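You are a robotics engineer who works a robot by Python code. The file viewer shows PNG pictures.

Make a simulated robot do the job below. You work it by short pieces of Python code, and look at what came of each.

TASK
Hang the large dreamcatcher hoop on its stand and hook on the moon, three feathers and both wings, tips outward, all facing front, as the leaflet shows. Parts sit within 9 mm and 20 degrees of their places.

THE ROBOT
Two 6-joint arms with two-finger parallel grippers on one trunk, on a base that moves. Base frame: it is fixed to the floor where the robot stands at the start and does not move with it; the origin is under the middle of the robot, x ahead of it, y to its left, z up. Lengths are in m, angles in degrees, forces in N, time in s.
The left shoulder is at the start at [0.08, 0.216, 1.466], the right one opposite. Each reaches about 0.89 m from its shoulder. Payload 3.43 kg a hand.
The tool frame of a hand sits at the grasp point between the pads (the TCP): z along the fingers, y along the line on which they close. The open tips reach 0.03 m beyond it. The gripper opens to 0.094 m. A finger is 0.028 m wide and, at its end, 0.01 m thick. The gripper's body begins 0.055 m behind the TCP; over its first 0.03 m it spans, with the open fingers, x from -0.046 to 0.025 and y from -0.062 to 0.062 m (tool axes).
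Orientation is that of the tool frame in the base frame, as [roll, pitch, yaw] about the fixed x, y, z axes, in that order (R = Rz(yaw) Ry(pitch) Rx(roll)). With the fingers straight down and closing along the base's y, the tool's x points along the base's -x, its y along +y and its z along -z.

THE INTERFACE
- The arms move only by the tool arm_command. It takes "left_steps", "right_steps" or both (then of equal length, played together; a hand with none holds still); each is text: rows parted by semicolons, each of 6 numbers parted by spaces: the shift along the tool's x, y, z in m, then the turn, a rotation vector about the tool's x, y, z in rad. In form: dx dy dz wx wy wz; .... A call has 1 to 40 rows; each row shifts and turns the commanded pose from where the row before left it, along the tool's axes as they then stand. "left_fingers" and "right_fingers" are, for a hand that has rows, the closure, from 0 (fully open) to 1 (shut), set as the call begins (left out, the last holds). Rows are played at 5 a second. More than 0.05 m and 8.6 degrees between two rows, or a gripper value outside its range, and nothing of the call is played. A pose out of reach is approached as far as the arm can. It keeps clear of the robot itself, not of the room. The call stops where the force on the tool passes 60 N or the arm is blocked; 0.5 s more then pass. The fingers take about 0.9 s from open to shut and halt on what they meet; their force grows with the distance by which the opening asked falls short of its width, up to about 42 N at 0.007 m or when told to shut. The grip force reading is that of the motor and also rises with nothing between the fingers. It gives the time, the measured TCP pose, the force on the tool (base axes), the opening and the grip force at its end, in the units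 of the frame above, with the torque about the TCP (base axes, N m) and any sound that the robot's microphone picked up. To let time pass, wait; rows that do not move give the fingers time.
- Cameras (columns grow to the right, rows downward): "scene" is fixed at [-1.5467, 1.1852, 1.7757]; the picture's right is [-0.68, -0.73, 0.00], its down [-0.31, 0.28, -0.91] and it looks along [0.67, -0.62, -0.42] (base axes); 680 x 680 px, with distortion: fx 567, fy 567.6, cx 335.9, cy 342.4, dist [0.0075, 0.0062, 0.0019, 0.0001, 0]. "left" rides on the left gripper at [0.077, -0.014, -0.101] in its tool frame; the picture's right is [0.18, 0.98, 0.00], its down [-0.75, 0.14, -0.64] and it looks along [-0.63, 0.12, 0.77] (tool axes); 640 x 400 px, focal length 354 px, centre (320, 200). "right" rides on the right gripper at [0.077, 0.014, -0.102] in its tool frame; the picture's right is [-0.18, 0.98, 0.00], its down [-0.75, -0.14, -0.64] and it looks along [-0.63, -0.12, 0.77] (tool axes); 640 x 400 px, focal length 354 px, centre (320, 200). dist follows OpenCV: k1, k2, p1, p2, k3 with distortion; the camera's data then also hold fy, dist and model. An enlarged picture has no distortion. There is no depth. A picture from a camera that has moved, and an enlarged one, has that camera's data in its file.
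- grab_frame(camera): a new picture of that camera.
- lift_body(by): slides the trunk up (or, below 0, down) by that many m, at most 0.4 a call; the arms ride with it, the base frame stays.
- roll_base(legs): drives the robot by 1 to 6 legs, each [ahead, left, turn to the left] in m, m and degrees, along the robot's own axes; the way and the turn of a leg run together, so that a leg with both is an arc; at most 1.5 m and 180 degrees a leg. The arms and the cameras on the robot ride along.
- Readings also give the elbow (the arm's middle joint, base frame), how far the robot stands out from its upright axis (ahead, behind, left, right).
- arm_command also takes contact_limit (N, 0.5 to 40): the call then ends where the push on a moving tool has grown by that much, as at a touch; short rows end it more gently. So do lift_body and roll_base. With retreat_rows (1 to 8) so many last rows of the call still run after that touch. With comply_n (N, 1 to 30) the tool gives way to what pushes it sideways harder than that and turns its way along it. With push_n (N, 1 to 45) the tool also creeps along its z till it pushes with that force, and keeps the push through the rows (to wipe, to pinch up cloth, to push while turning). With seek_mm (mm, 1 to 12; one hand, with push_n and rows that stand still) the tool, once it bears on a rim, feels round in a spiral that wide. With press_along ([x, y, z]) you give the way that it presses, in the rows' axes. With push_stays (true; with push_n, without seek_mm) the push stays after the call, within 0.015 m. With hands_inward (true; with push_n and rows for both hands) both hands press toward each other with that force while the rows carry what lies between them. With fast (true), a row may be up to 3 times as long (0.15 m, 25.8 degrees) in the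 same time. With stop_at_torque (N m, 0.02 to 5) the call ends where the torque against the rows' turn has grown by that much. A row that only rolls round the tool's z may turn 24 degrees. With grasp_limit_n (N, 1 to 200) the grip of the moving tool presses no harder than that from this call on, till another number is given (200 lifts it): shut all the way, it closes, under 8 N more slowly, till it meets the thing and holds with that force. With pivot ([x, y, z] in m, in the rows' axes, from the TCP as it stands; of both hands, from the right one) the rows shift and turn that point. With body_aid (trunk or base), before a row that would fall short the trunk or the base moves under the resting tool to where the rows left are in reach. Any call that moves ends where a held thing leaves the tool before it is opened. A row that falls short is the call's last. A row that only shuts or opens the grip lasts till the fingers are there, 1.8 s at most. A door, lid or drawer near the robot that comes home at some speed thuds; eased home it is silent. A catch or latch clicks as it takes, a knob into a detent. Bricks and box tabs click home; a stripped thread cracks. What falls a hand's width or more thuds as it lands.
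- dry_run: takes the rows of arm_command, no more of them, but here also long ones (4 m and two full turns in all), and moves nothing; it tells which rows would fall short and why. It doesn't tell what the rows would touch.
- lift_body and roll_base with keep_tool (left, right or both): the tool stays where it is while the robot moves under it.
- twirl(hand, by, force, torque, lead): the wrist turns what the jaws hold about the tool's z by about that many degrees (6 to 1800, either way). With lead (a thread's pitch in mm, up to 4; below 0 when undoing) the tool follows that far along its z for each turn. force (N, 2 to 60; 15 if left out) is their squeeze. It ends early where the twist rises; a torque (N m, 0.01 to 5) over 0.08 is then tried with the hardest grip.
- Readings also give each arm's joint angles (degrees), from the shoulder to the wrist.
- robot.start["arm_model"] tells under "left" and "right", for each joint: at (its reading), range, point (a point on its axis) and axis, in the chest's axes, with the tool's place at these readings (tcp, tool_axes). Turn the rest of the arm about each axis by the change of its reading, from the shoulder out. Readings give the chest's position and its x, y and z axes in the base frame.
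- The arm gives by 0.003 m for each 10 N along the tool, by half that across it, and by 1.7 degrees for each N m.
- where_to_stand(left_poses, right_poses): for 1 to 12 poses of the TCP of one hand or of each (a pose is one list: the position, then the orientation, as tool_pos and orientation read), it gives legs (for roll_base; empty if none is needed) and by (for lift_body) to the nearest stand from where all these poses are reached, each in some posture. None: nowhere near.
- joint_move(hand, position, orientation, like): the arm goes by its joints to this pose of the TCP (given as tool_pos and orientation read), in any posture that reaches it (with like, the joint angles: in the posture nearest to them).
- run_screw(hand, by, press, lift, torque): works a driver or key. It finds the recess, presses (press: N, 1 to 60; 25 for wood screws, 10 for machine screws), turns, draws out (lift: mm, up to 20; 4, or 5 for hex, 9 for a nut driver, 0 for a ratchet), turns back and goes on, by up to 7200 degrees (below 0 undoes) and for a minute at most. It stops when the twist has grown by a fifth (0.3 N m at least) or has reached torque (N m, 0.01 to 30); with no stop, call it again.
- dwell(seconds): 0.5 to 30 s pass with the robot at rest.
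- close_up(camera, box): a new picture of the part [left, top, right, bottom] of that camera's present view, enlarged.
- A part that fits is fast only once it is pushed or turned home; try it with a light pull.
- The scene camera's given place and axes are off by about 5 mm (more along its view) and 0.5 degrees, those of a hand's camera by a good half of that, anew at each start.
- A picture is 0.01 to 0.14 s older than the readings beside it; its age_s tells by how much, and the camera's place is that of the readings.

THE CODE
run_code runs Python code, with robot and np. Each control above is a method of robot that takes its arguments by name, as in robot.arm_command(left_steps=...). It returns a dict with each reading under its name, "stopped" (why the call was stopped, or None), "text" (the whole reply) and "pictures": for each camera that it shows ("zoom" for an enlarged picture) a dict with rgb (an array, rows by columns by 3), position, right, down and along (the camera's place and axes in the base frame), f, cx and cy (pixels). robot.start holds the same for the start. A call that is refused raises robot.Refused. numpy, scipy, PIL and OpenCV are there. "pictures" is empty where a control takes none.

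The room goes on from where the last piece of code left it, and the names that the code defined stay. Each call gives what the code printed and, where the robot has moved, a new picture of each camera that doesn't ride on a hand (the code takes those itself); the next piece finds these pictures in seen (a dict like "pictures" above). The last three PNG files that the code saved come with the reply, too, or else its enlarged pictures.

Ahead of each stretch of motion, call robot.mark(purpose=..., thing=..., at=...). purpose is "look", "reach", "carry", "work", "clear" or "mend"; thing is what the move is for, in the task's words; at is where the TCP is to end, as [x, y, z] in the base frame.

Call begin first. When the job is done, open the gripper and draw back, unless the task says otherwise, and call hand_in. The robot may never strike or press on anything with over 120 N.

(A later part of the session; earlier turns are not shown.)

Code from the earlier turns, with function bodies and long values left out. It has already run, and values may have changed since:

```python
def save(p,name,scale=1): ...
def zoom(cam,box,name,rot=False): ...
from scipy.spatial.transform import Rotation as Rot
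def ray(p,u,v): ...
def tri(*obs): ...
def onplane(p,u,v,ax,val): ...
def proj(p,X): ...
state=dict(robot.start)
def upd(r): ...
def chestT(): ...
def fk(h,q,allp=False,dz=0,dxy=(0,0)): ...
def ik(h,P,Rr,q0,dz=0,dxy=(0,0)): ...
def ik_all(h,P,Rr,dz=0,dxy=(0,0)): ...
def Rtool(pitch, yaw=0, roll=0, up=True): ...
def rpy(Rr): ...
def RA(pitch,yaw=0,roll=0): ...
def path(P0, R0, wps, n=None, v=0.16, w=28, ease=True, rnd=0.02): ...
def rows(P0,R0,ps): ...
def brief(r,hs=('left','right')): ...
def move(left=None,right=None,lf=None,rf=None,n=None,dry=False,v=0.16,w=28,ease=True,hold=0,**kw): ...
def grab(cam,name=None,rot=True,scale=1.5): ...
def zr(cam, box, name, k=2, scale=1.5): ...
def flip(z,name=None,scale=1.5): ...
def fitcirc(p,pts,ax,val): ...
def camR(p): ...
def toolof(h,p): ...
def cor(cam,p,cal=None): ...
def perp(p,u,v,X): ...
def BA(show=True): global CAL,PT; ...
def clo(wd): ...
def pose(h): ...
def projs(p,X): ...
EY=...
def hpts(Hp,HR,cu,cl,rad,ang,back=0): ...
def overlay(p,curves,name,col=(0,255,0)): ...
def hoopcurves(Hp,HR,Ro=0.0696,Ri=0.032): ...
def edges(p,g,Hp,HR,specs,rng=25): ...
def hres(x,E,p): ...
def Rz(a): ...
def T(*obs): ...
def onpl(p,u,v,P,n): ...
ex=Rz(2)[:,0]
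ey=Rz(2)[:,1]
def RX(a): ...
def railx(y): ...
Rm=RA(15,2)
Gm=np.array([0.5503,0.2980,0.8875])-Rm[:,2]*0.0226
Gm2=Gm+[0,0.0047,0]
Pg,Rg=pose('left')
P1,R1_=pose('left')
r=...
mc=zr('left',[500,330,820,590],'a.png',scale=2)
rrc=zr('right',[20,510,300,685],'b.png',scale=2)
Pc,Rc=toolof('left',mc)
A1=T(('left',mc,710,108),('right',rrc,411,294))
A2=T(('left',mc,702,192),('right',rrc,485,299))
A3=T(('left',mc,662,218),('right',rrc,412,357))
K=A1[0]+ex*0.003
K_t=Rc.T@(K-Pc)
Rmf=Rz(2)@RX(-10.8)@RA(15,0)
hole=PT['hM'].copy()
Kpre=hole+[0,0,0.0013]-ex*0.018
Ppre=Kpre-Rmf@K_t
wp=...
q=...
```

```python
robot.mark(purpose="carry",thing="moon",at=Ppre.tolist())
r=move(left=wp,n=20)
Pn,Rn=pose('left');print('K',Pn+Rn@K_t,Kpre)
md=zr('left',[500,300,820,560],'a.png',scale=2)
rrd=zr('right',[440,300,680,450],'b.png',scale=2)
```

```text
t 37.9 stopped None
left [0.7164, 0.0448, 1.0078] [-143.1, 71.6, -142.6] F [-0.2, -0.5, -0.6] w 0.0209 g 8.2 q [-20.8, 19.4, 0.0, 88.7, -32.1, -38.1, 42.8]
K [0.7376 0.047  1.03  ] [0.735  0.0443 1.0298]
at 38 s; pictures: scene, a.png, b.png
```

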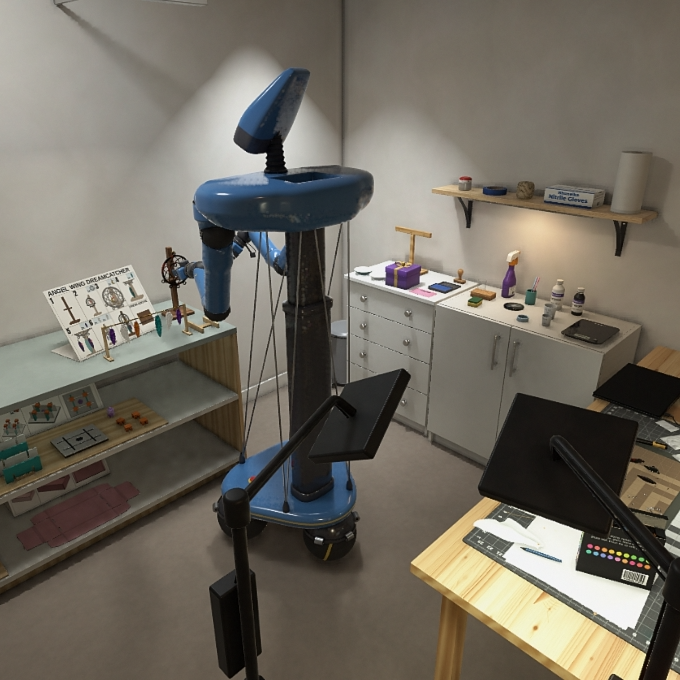

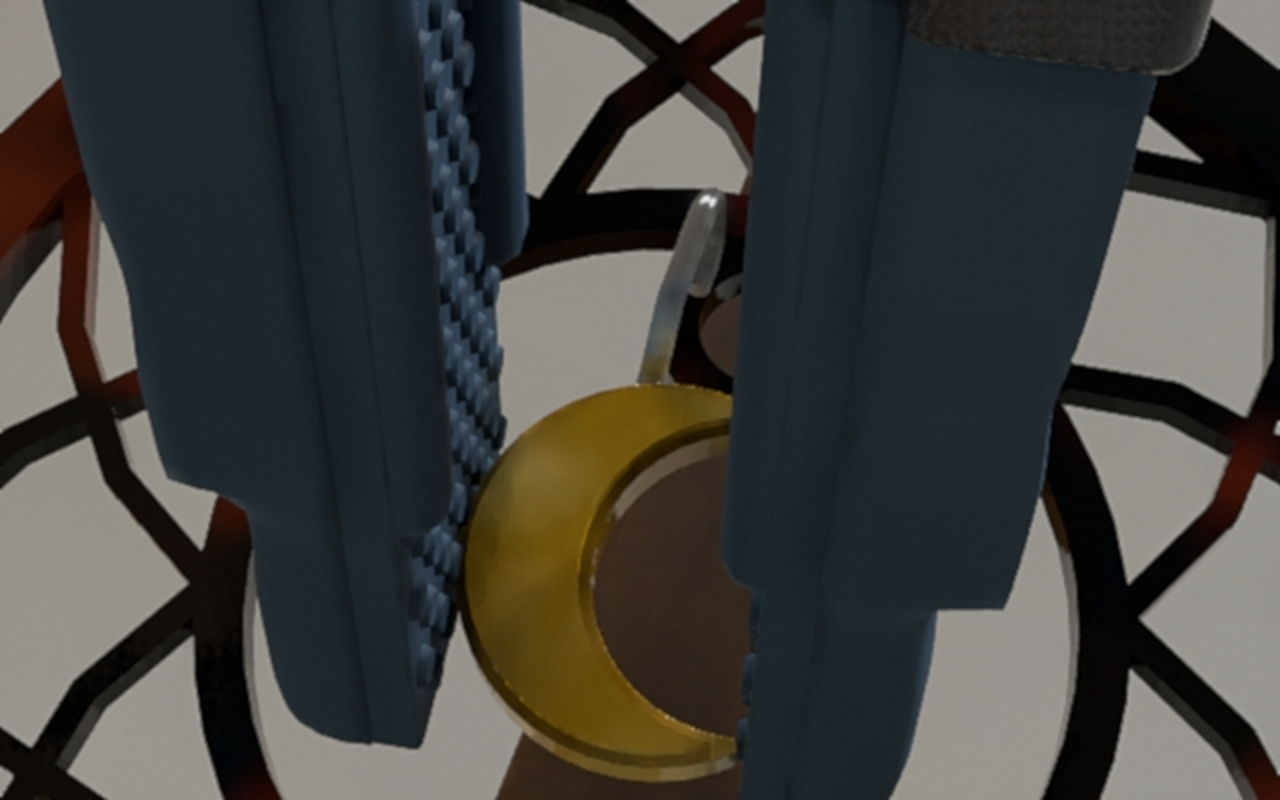

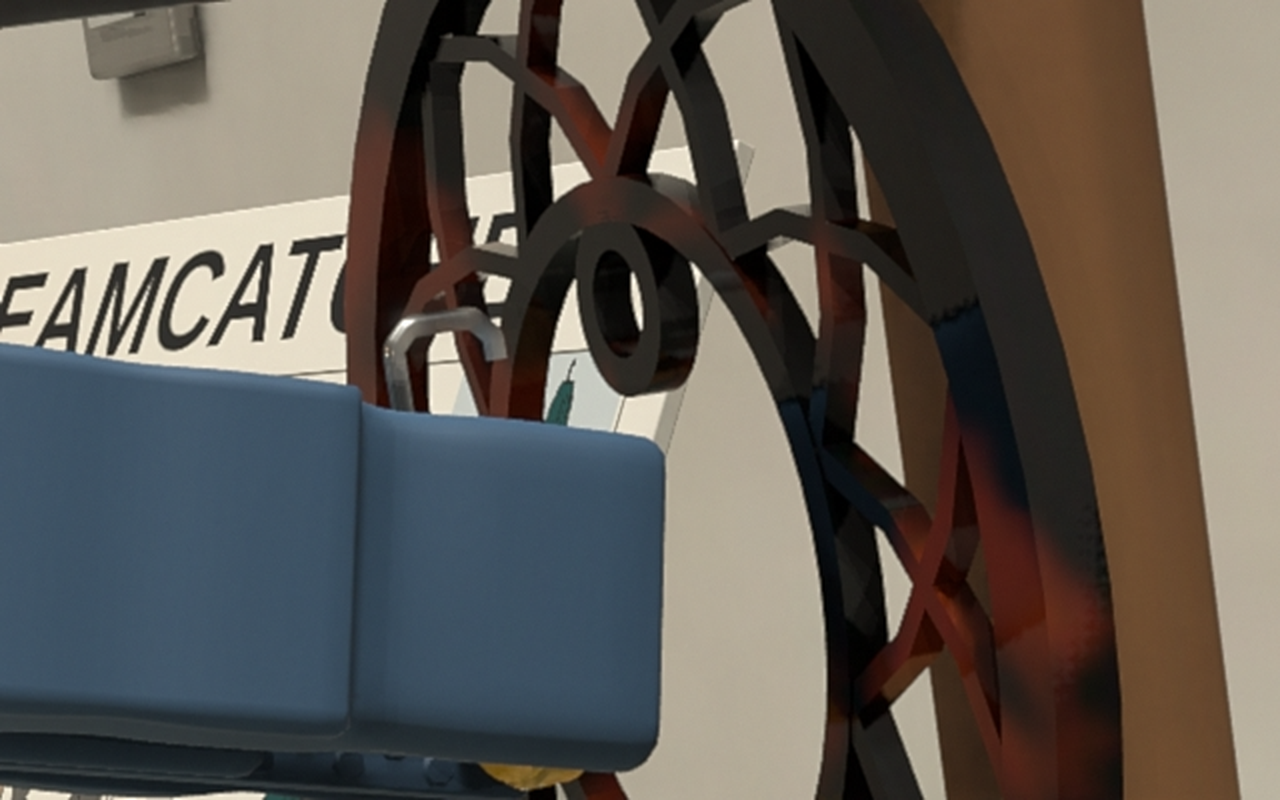

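```python
A1=T(('left',md,710,200),('right',rrd,407,327));A2=T(('left',md,702,285),('right',rrd,494,350));print(A1,A2)
def hoopfit(pts):
    A=np.array([[0,EY[k][1],EY[k][0]] for k in pts]);Bp=np.array([pts[k] for k in pts])
    Rr,_=Rot.align_vectors(Bp-Bp.mean(0),A-A.mean(0));Rr=Rr.as_matrix();p=Bp.mean(0)-Rr@A.mean(0)
    print('res',np.round((A@Rr.T+p-Bp)*1000,1).tolist());return p,Rr
HP,HRR=hoopfit({k:PT['h'+k] for k in('M','L','L2','C','R2','R')});print(HP,rpy(HRR))
print('eye from right cam at y',[onplane(cor('right',rrd),617,304,1,y) for y in(0.043,0.044,0.045)])
overlay(cor('left',md),hoopcurves(HP,HRR),'a.png');overlay(cor('right',rrd),hoopcurves(HP,HRR),'b.png')
```

```text
(array([0.7334, 0.0467, 1.0294]), [0.0001, 0.0001]) (array([0.741 , 0.0464, 1.0263]), [0.0001, 0.0001])
res [[-0.1, -0.4, 0.9], [0.1, -0.4, -0.8], [-0.1, -0.7, -0.2], [0.1, 0.4, 0.5], [-0.3, 0.6, -0.1], [0.1, 0.6, -0.3]]
[0.7527 0.0444 1.0048] [-0.3027  0.4469  1.9349]
eye from right cam at y [array([0.7519, 0.043 , 1.0288]), array([0.7523, 0.044 , 1.0288]), array([0.7528, 0.045 , 1.0288])]
at 38 s; pictures: a.png, b.png
```

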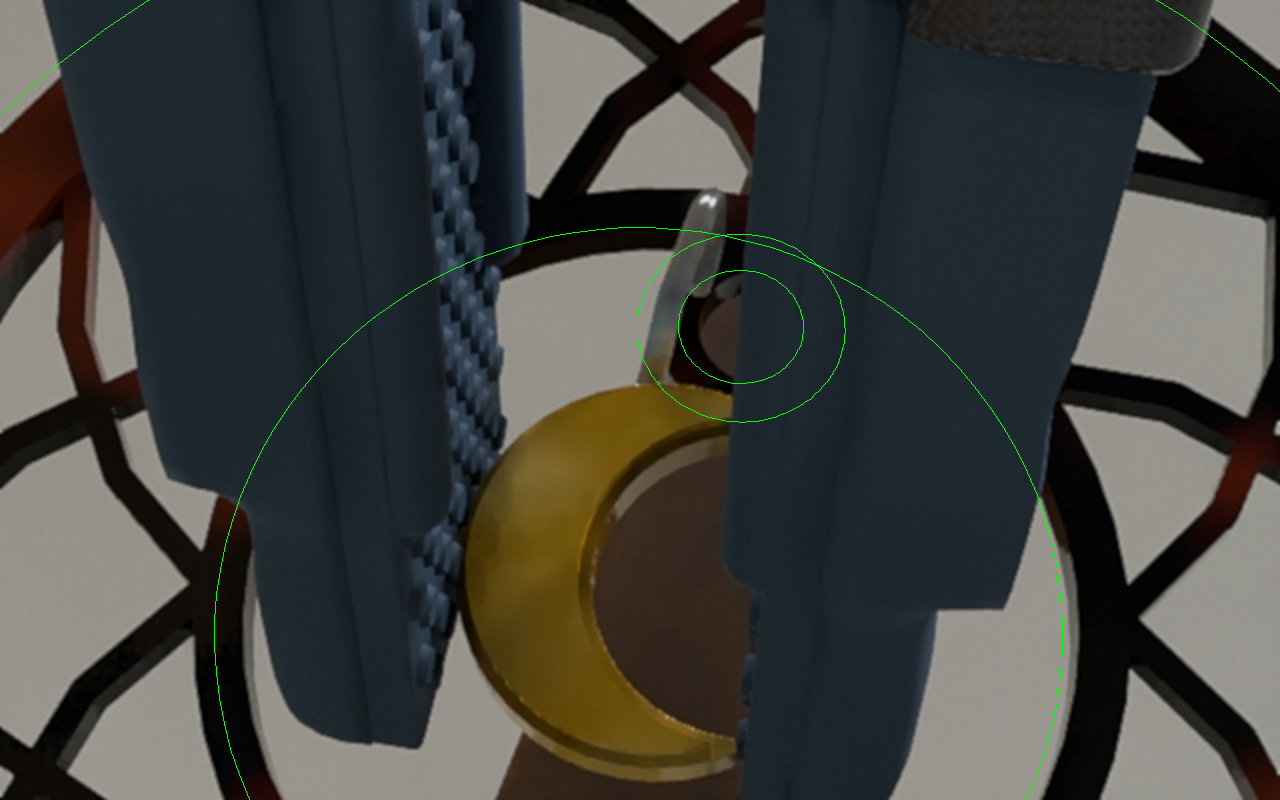

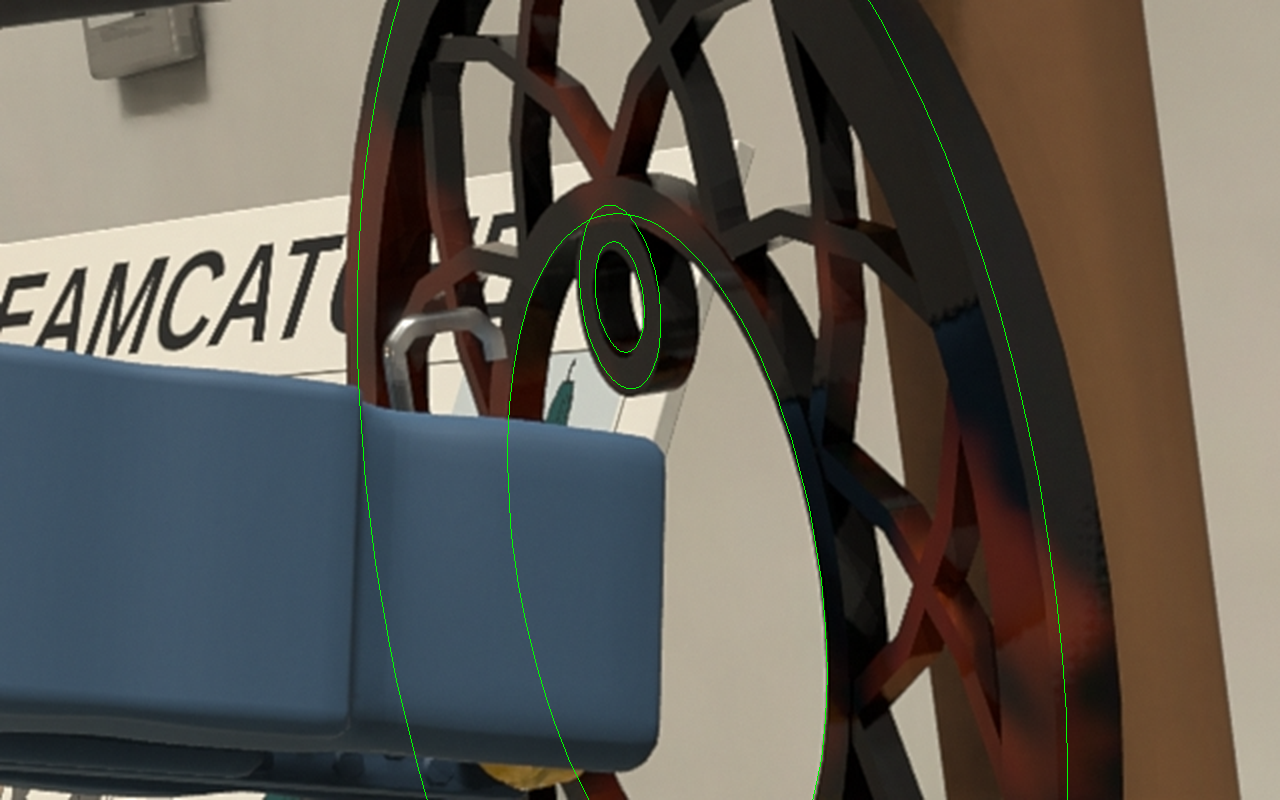

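```python
Pn,Rn=toolof('left',md)
K_t=Rn.T@(A1[0]+ex*0.003-Pn)
hole=np.array([0.7520,0.0431,1.0288])
def Know():
    P,Rr=pose('left');return P+Rr@K_t
Kin=hole+ex*0.0025+[0,0,0.0015]
robot.mark(purpose="carry",thing="moon",at=(Kin-Rn@K_t).tolist())
r=move(left=[(Kin-ex*0.0105-Rn@K_t,Rn)],n=4,contact_limit=2)
e=Know()-(Kin-ex*0.0105);print('err',e)
if np.abs(e[1:]).max()<0.002:
    P,Rr=pose('left')
    r=move(left=[(Kin+np.array([0,e[1],e[2]])*0.5-Rr@K_t,Rr)],n=5,contact_limit=2);print('err',Know()-Kin)
me=zr('left',[500,300,820,560],'a.png',scale=2)
rre=zr('right',[440,300,680,450],'b.png',scale=2)
```

```text
t 39.0 stopped None
left [0.7228, 0.0392, 1.0088] [-143.1, 71.5, -142.6] F [0.2, 0.0, -0.4] w 0.0209 g 8.9 q [-21.2, 20.7, 0.0, 86.7, -32.9, -37.7, 43.7]
err [-0.0021 -0.0022 -0.0002]
at 39 s; pictures: scene, a.png, b.png
```

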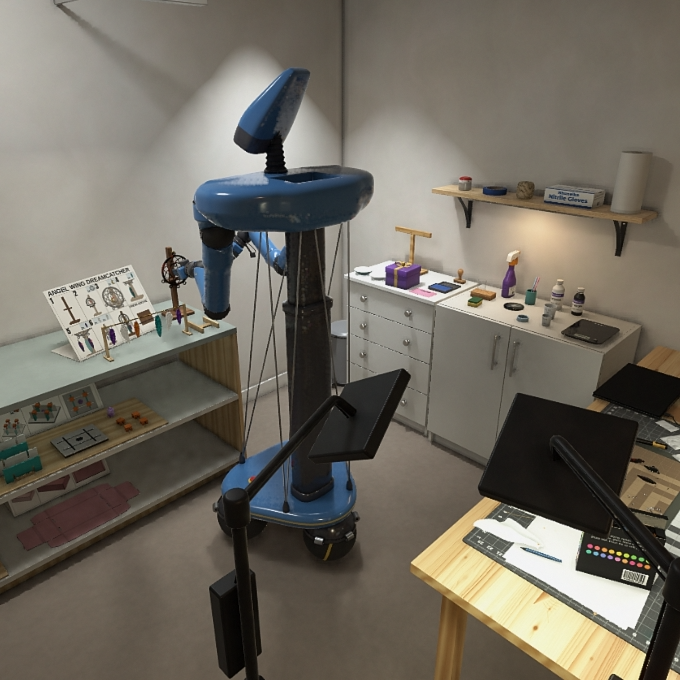

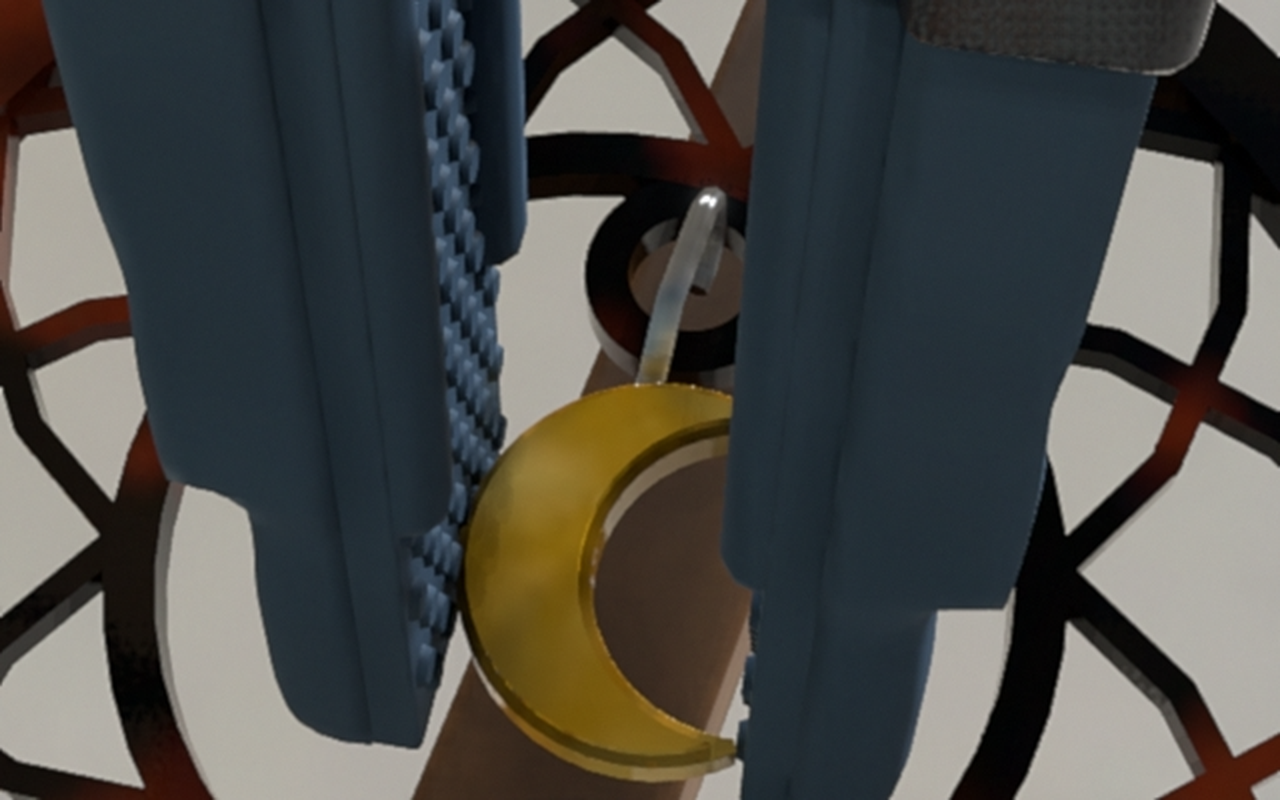

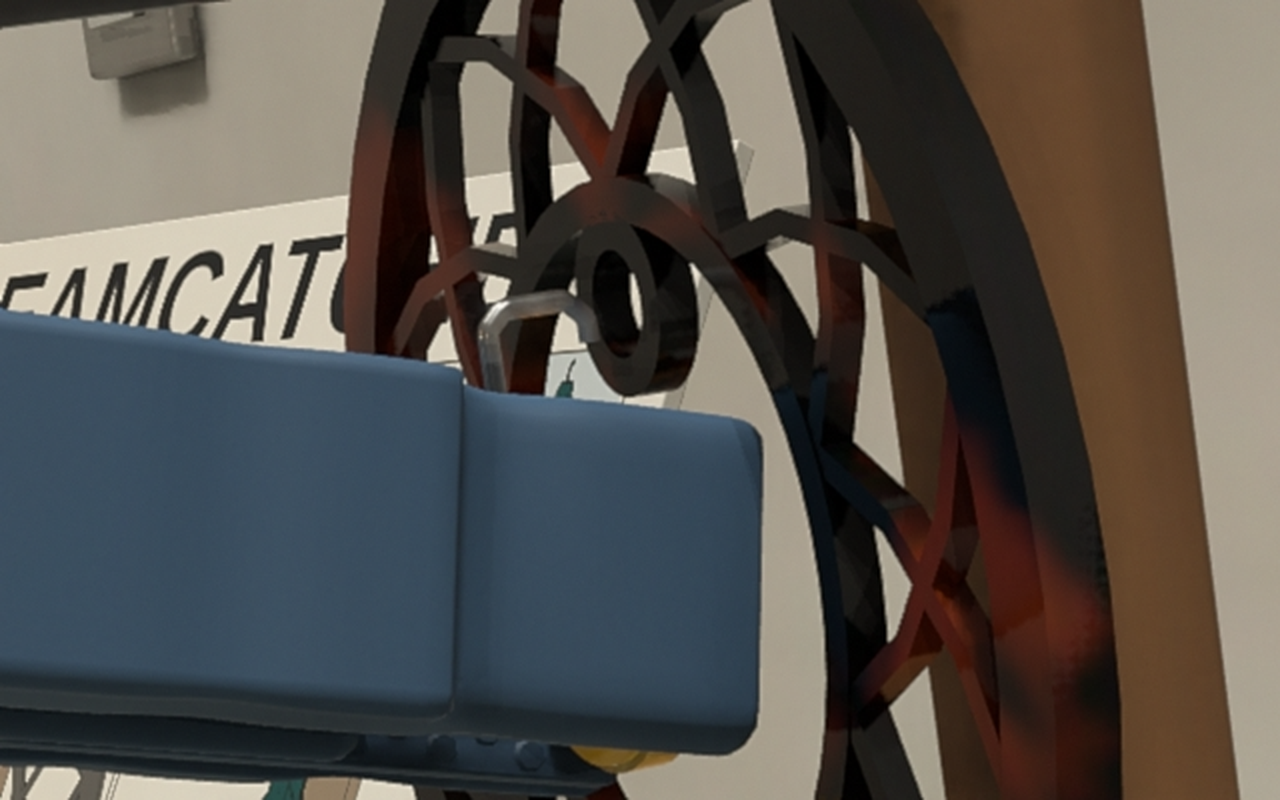

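```python
A1e=T(('left',me,710,200),('right',rre,503,309));A2e=T(('left',me,702,285),('right',rre,590,333));Ee=T(('left',me,692,273),('right',rre,617,304));print(A1e,A2e,Ee)
print('rel',A1e[0]-Ee[0],A2e[0]-Ee[0])
Ed=T(('left',md,762,326),('right',rrd,617,304));print('before',Ed,A1[0]-Ed[0])
print(md['position'],me['position'],rrd['position'],rre['position'])
print(robot.grab_frame(camera='left')['pictures']['left']['position'],robot.grab_frame(camera='left')['pictures']['left']['position'])
```

```text
(array([0.7401, 0.0406, 1.0303]), [0.0005, 0.0005]) (array([0.7478, 0.0403, 1.0271]), [0.0005, 0.0005]) (array([0.7514, 0.0421, 1.0294]), [0.0006, 0.0006])
rel [-0.0113 -0.0015  0.0009] [-0.0036 -0.0018 -0.0023]
before (array([0.7517, 0.0427, 1.0291]), [0.0003, 0.0003]) [-0.0183  0.004   0.0003]
[0.6003 0.018  0.9643] [0.6058 0.0119 0.9651] [ 0.6225 -0.271   1.0369] [ 0.6226 -0.2711  1.0369]
[0.6058 0.0119 0.9651] [0.6058 0.0119 0.9651]
at 39 s; pictures: none, as the robot has not moved
```

```python
def shift(h,d,n=4,**kw):
    P,Rr=pose(h);return move(**{h:[(P+np.array(d),Rr)]},n=n,**kw)
r=shift('left',[0.0108,0.0012,0.0003],n=5,contact_limit=2)
mf=zr('left',[500,300,820,560],'a.png',scale=2)
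rrf=zr('right',[440,300,680,450],'b.png',scale=2)
```

```text
t 40.3 stopped None
left [0.7327, 0.0402, 1.0105] [-142.9, 71.6, -142.7] F [-0.6, -0.2, -0.5] w 0.0209 g 8.8 q [-20.5, 22.3, 0.0, 84.5, -32.5, -36.8, 43.5]
at 40 s; pictures: scene, a.png, b.png
```

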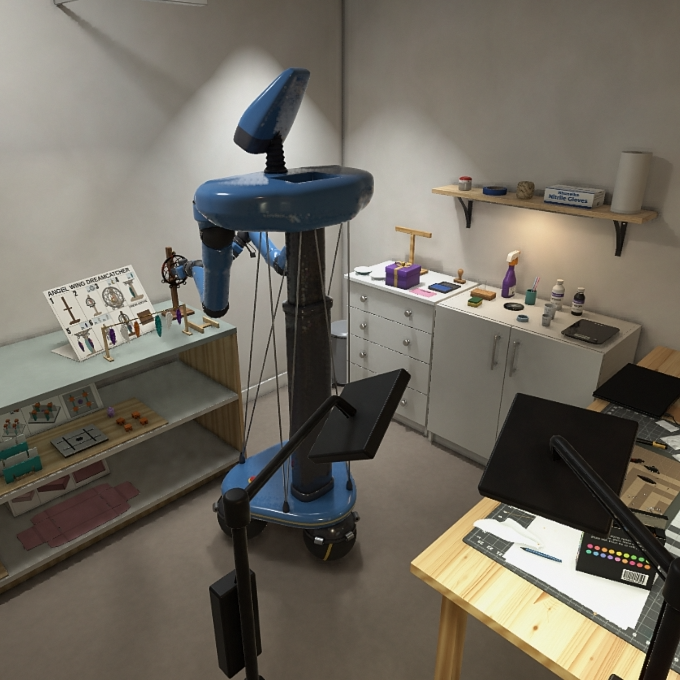

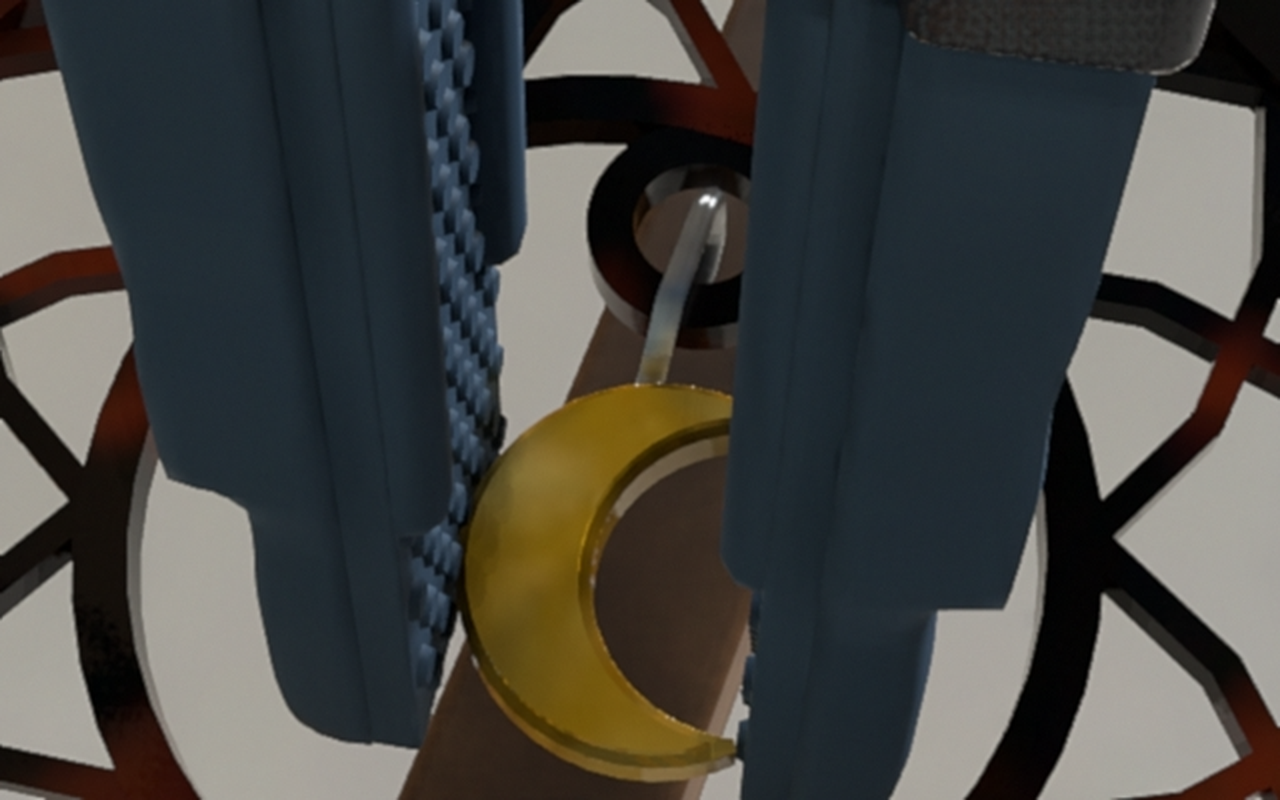

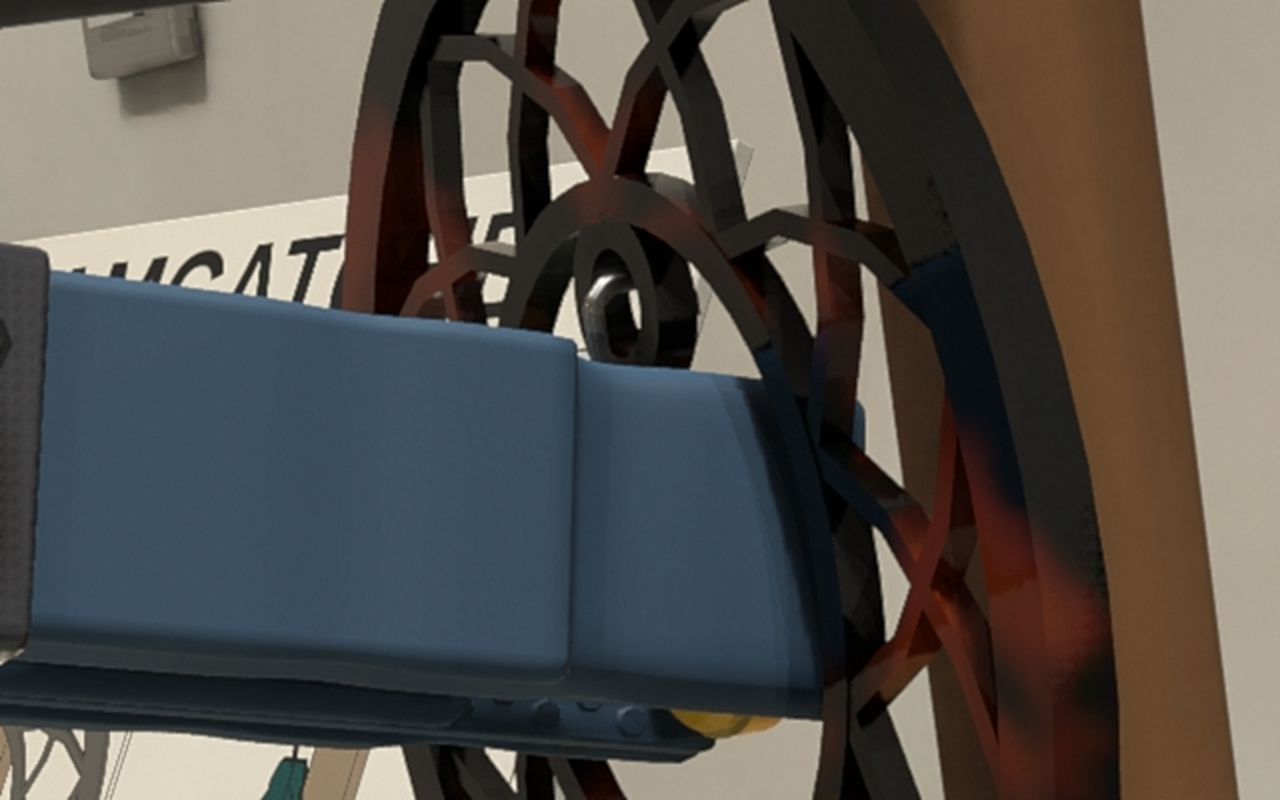

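```python
A1f=T(('left',mf,710,200),('right',rrf,607,279));Ef=T(('left',mf,699,225),('right',rrf,617,304));rel=A1f[0]-Ef[0]+ex*0.003;print(A1f,Ef,'K rel',rel)
d=np.array([0.0024,0,-0.0033])-rel;d[1]*=0.5;print(d)
P,Rr=pose('left')
robot.mark(purpose="carry",thing="moon",at=(P+d).tolist())
r=shift('left',d,n=3,contact_limit=2)
mg=zr('left',[500,300,820,560],'a.png',scale=2)
rrg=zr('right',[440,300,680,450],'b.png',scale=2)
```

```text
(array([0.7517, 0.043 , 1.0306]), [0.0005, 0.0005]) (array([0.7523, 0.0431, 1.0285]), [0.0003, 0.0003]) K rel [0.0025 0.     0.0022]
[-0.0001 -0.     -0.0055]
t 41.3 stopped None
left [0.7338, 0.042, 1.0032] [-143.0, 71.6, -142.8] F [0.9, -0.4, -1.6] w 0.0209 g 8.8 q [-20.5, 22.1, 0.0, 83.6, -33.3, -35.9, 44.4]
at 41 s; pictures: scene, a.png, b.png
```

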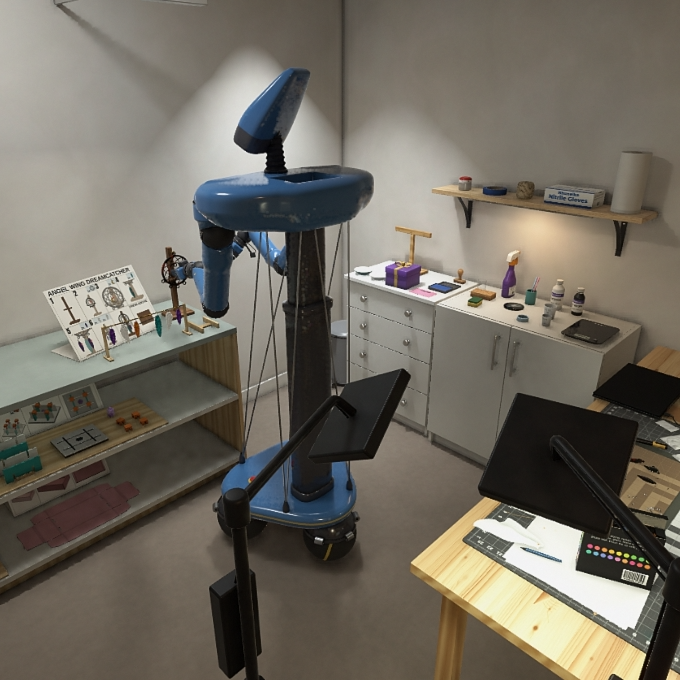

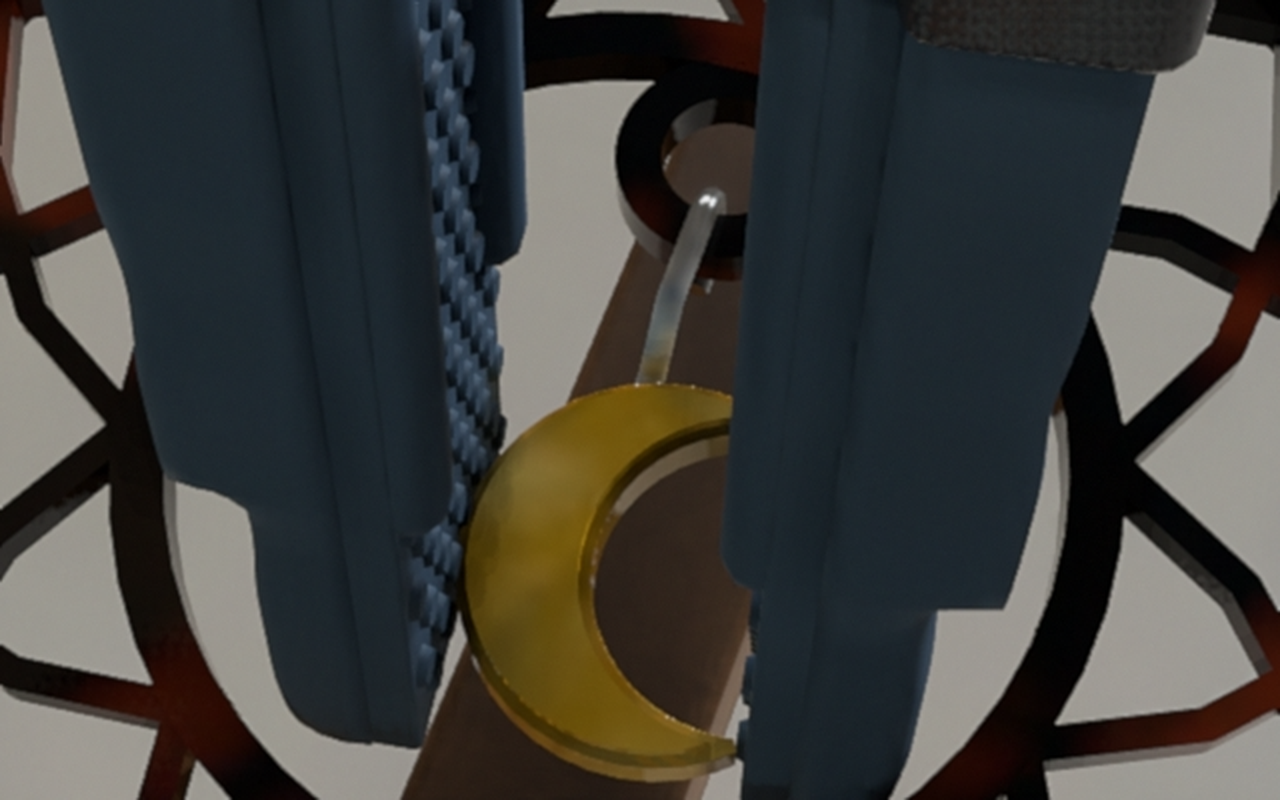

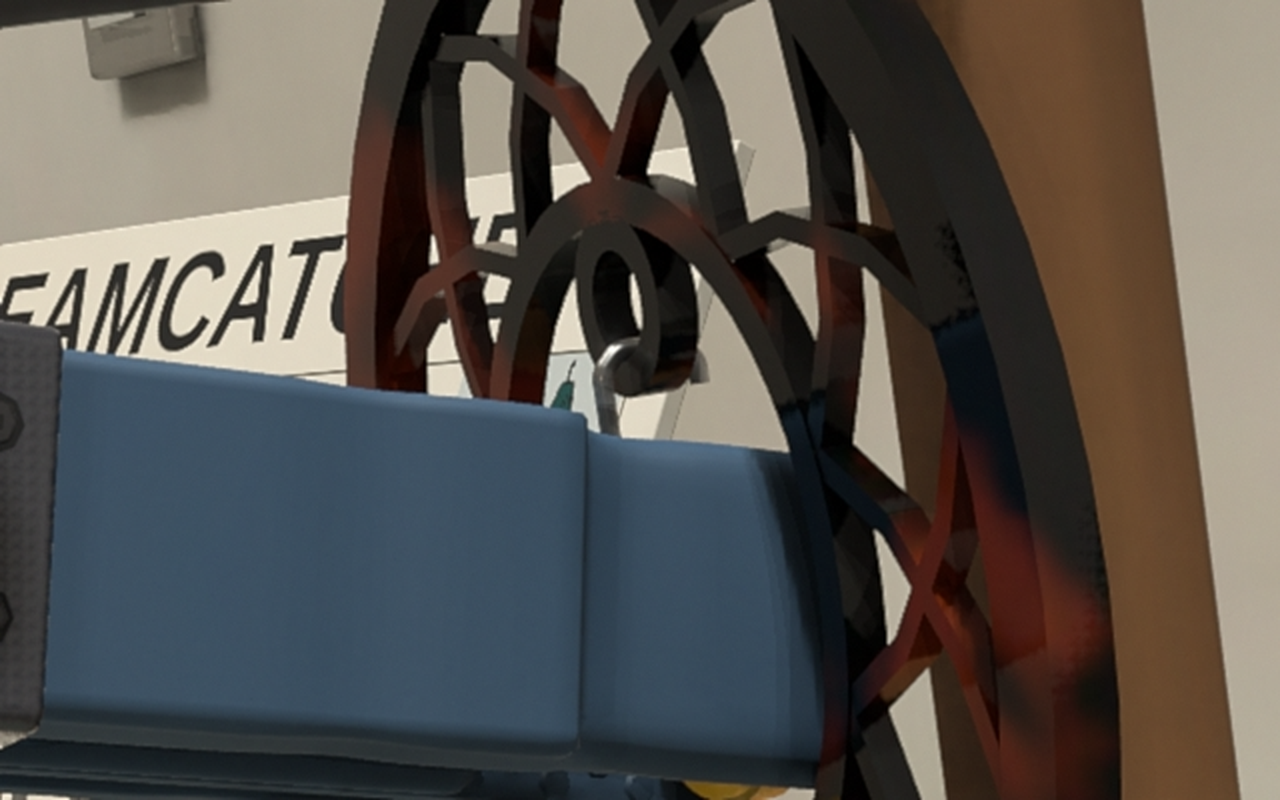

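```python
P,Rr=pose('left')
robot.mark(purpose="clear",thing="moon",at=(P-ex*0.03).tolist())
r=upd(robot.arm_command(left_steps='0 0 0 0 0 0;0 0 0 0 0 0',left_fingers=clo(0.026)));brief(r,('left',))
mh=zr('left',[500,300,820,560],'a.png',scale=1.5)
if r['left_gripper_width']>0.0245:
    r=shift('left',-ex*0.03,n=6)
mi=zr('left',[400,300,920,700],'b.png',scale=1.5)
rri=zr('right',[440,300,760,500],'c.png',scale=1.5)
```

```text
t 42.1 stopped None
left [0.7342, 0.0419, 1.0037] [-143.1, 71.5, -142.2] F [0.0, 0.6, 0.6] w 0.0258 g 0.0 q [-20.7, 22.3, 0.0, 83.5, -34.2, -36.3, 45.4]
t 43.8 stopped None
left [0.7061, 0.0406, 1.0071] [-141.9, 71.7, -140.9] F [1.6, 1.6, 5.1] w 0.0258 g 0.0 q [-22.2, 18.0, 0.0, 90.2, -34.6, -38.9, 45.4]
at 44 s; pictures: scene, a.png, b.png, c.png
```

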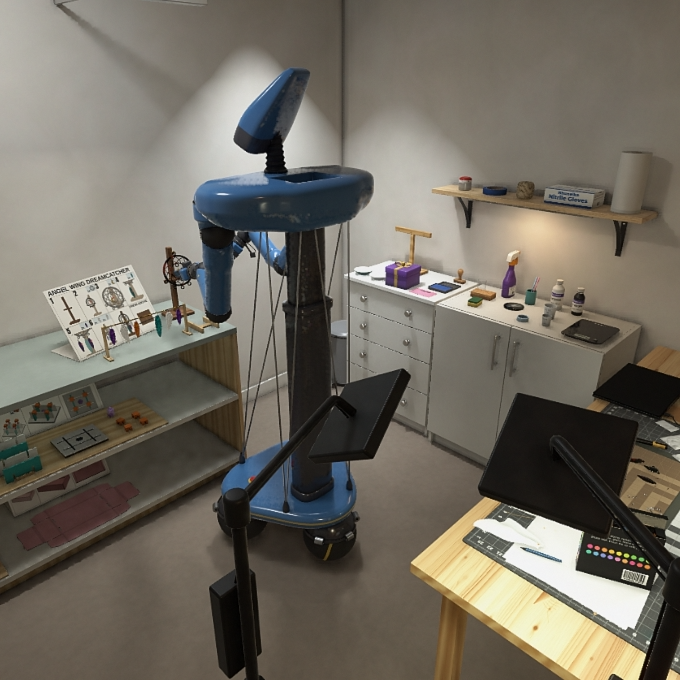

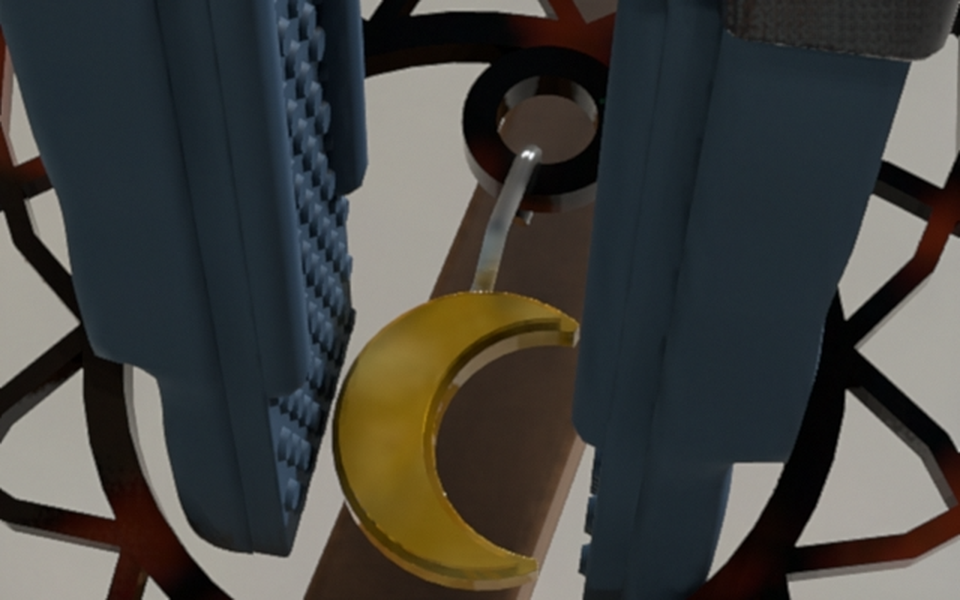

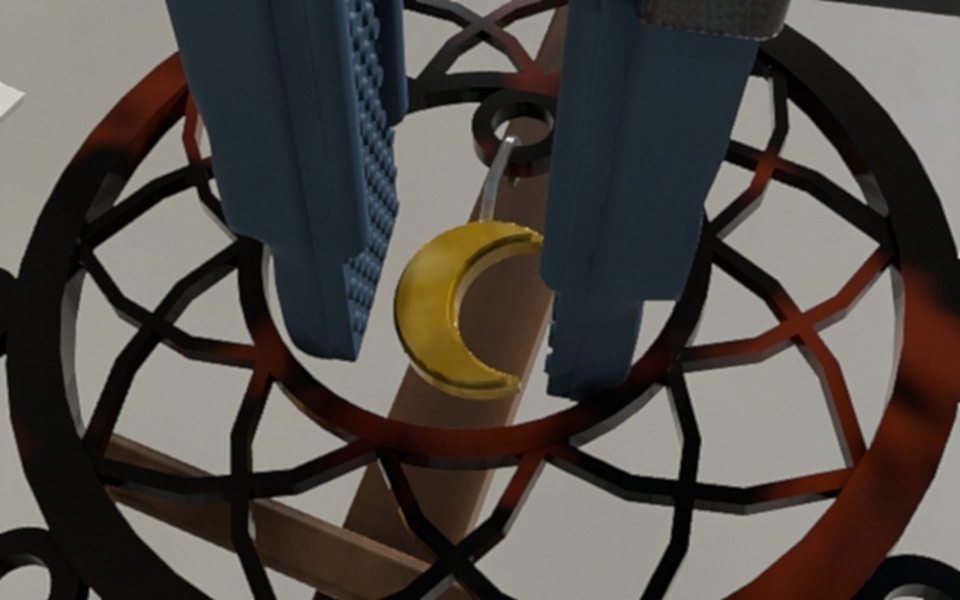

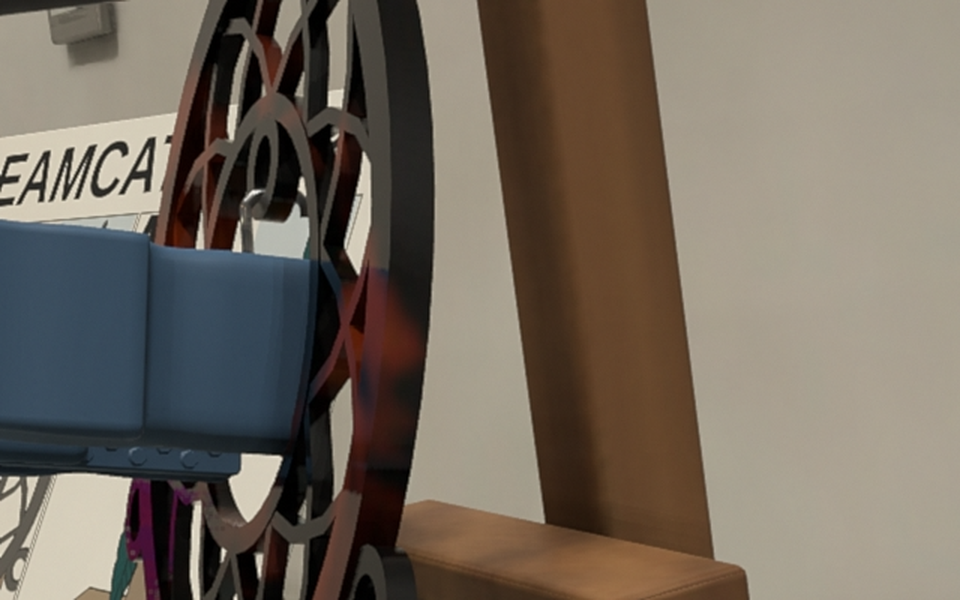

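```python
grab('right','a.png',scale=2)
sj=zoom('scene',[155,240,205,290],'b.png')
grab('left','c.png',scale=2)
print(pose('left')[0])
```

```text
[0.7049 0.0394 1.0082]
at 44 s; pictures: a.png, b.png, c.png
```

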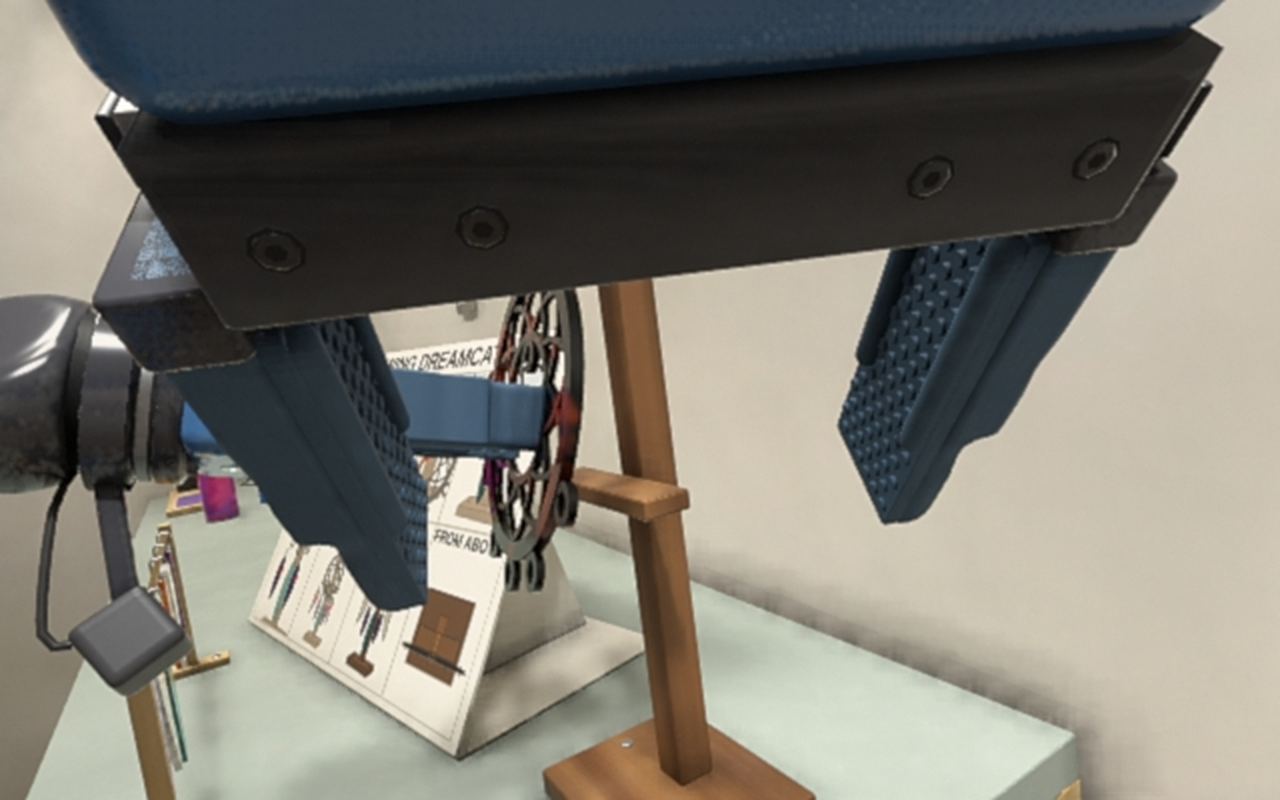

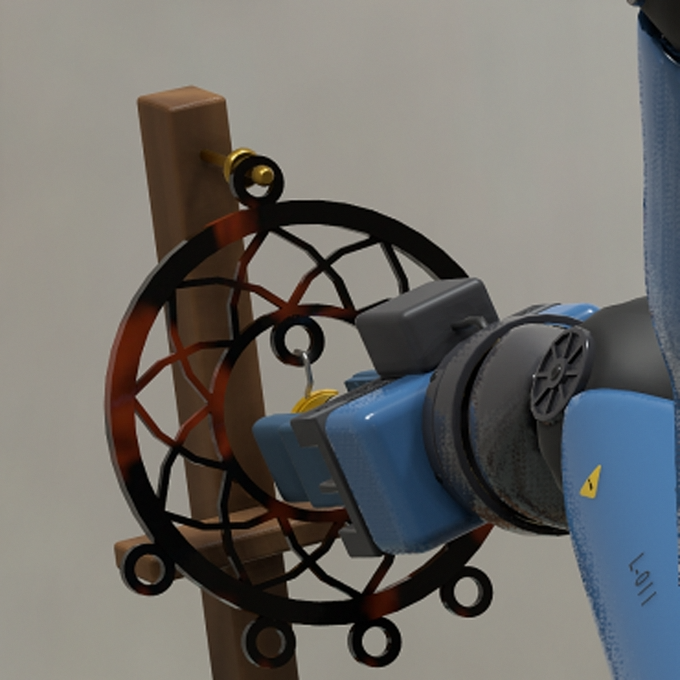

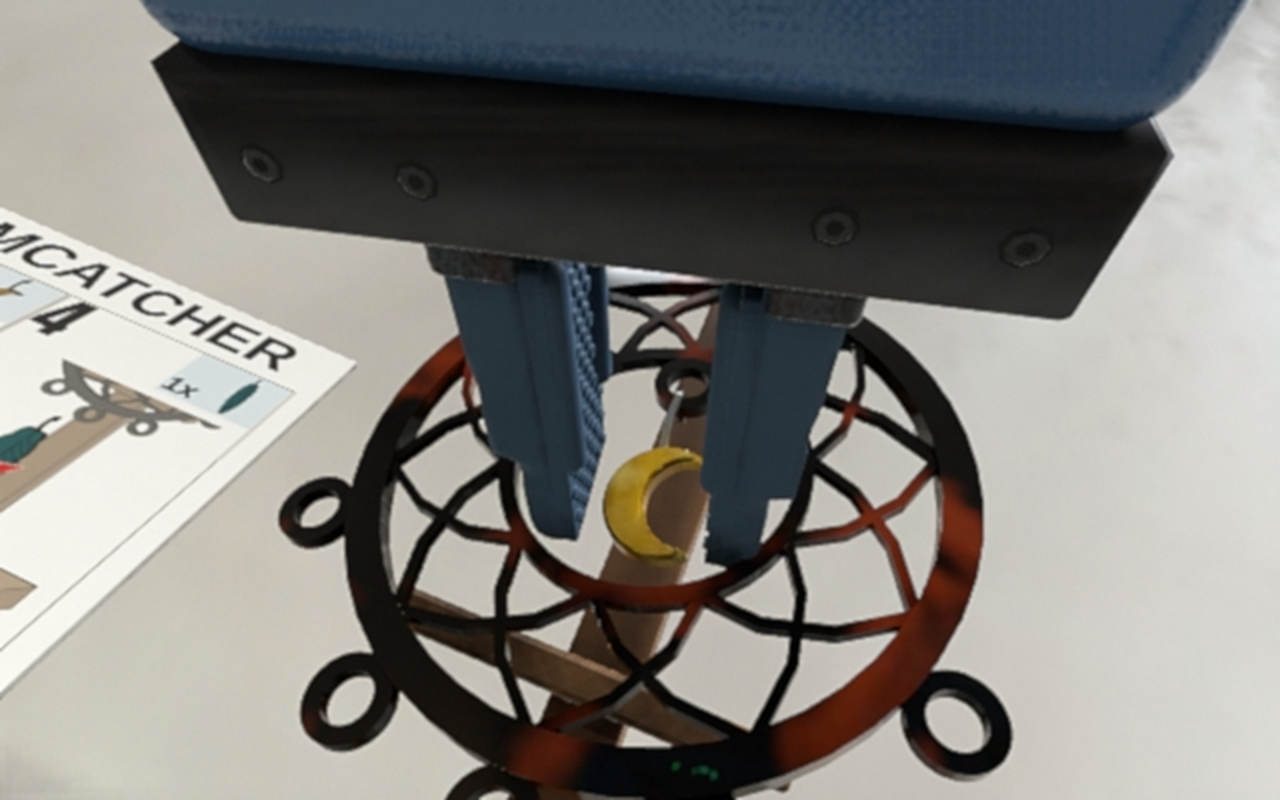

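```python
P,Rr=pose('left')
robot.mark(purpose="mend",thing="large dreamcatcher hoop",at=(P+ex*0.023+[0,0,0.002]).tolist())
r=move(left=[(P+ex*0.016,Rr),(P+ex*0.023+[0,0.0005,0.0025],Rr)],n=10)
print(pose('left')[0])
mi=zr('left',[400,300,920,700],'b.png',scale=1.5)
rri=zr('right',[440,300,760,500],'c.png',scale=1.5)
sj=zoom('scene',[155,240,205,290],'a.png')
```

```text
t 46.2 stopped None
left [0.7283, 0.0406, 1.005] [-143.3, 71.7, -142.4] F [-0.2, -0.7, 0.0] w 0.0258 g 0.0 q [-21.0, 21.3, 0.0, 85.4, -33.9, -37.3, 44.8]
[0.728  0.0401 1.0061]
at 46 s; pictures: scene, b.png, c.png, a.png
```

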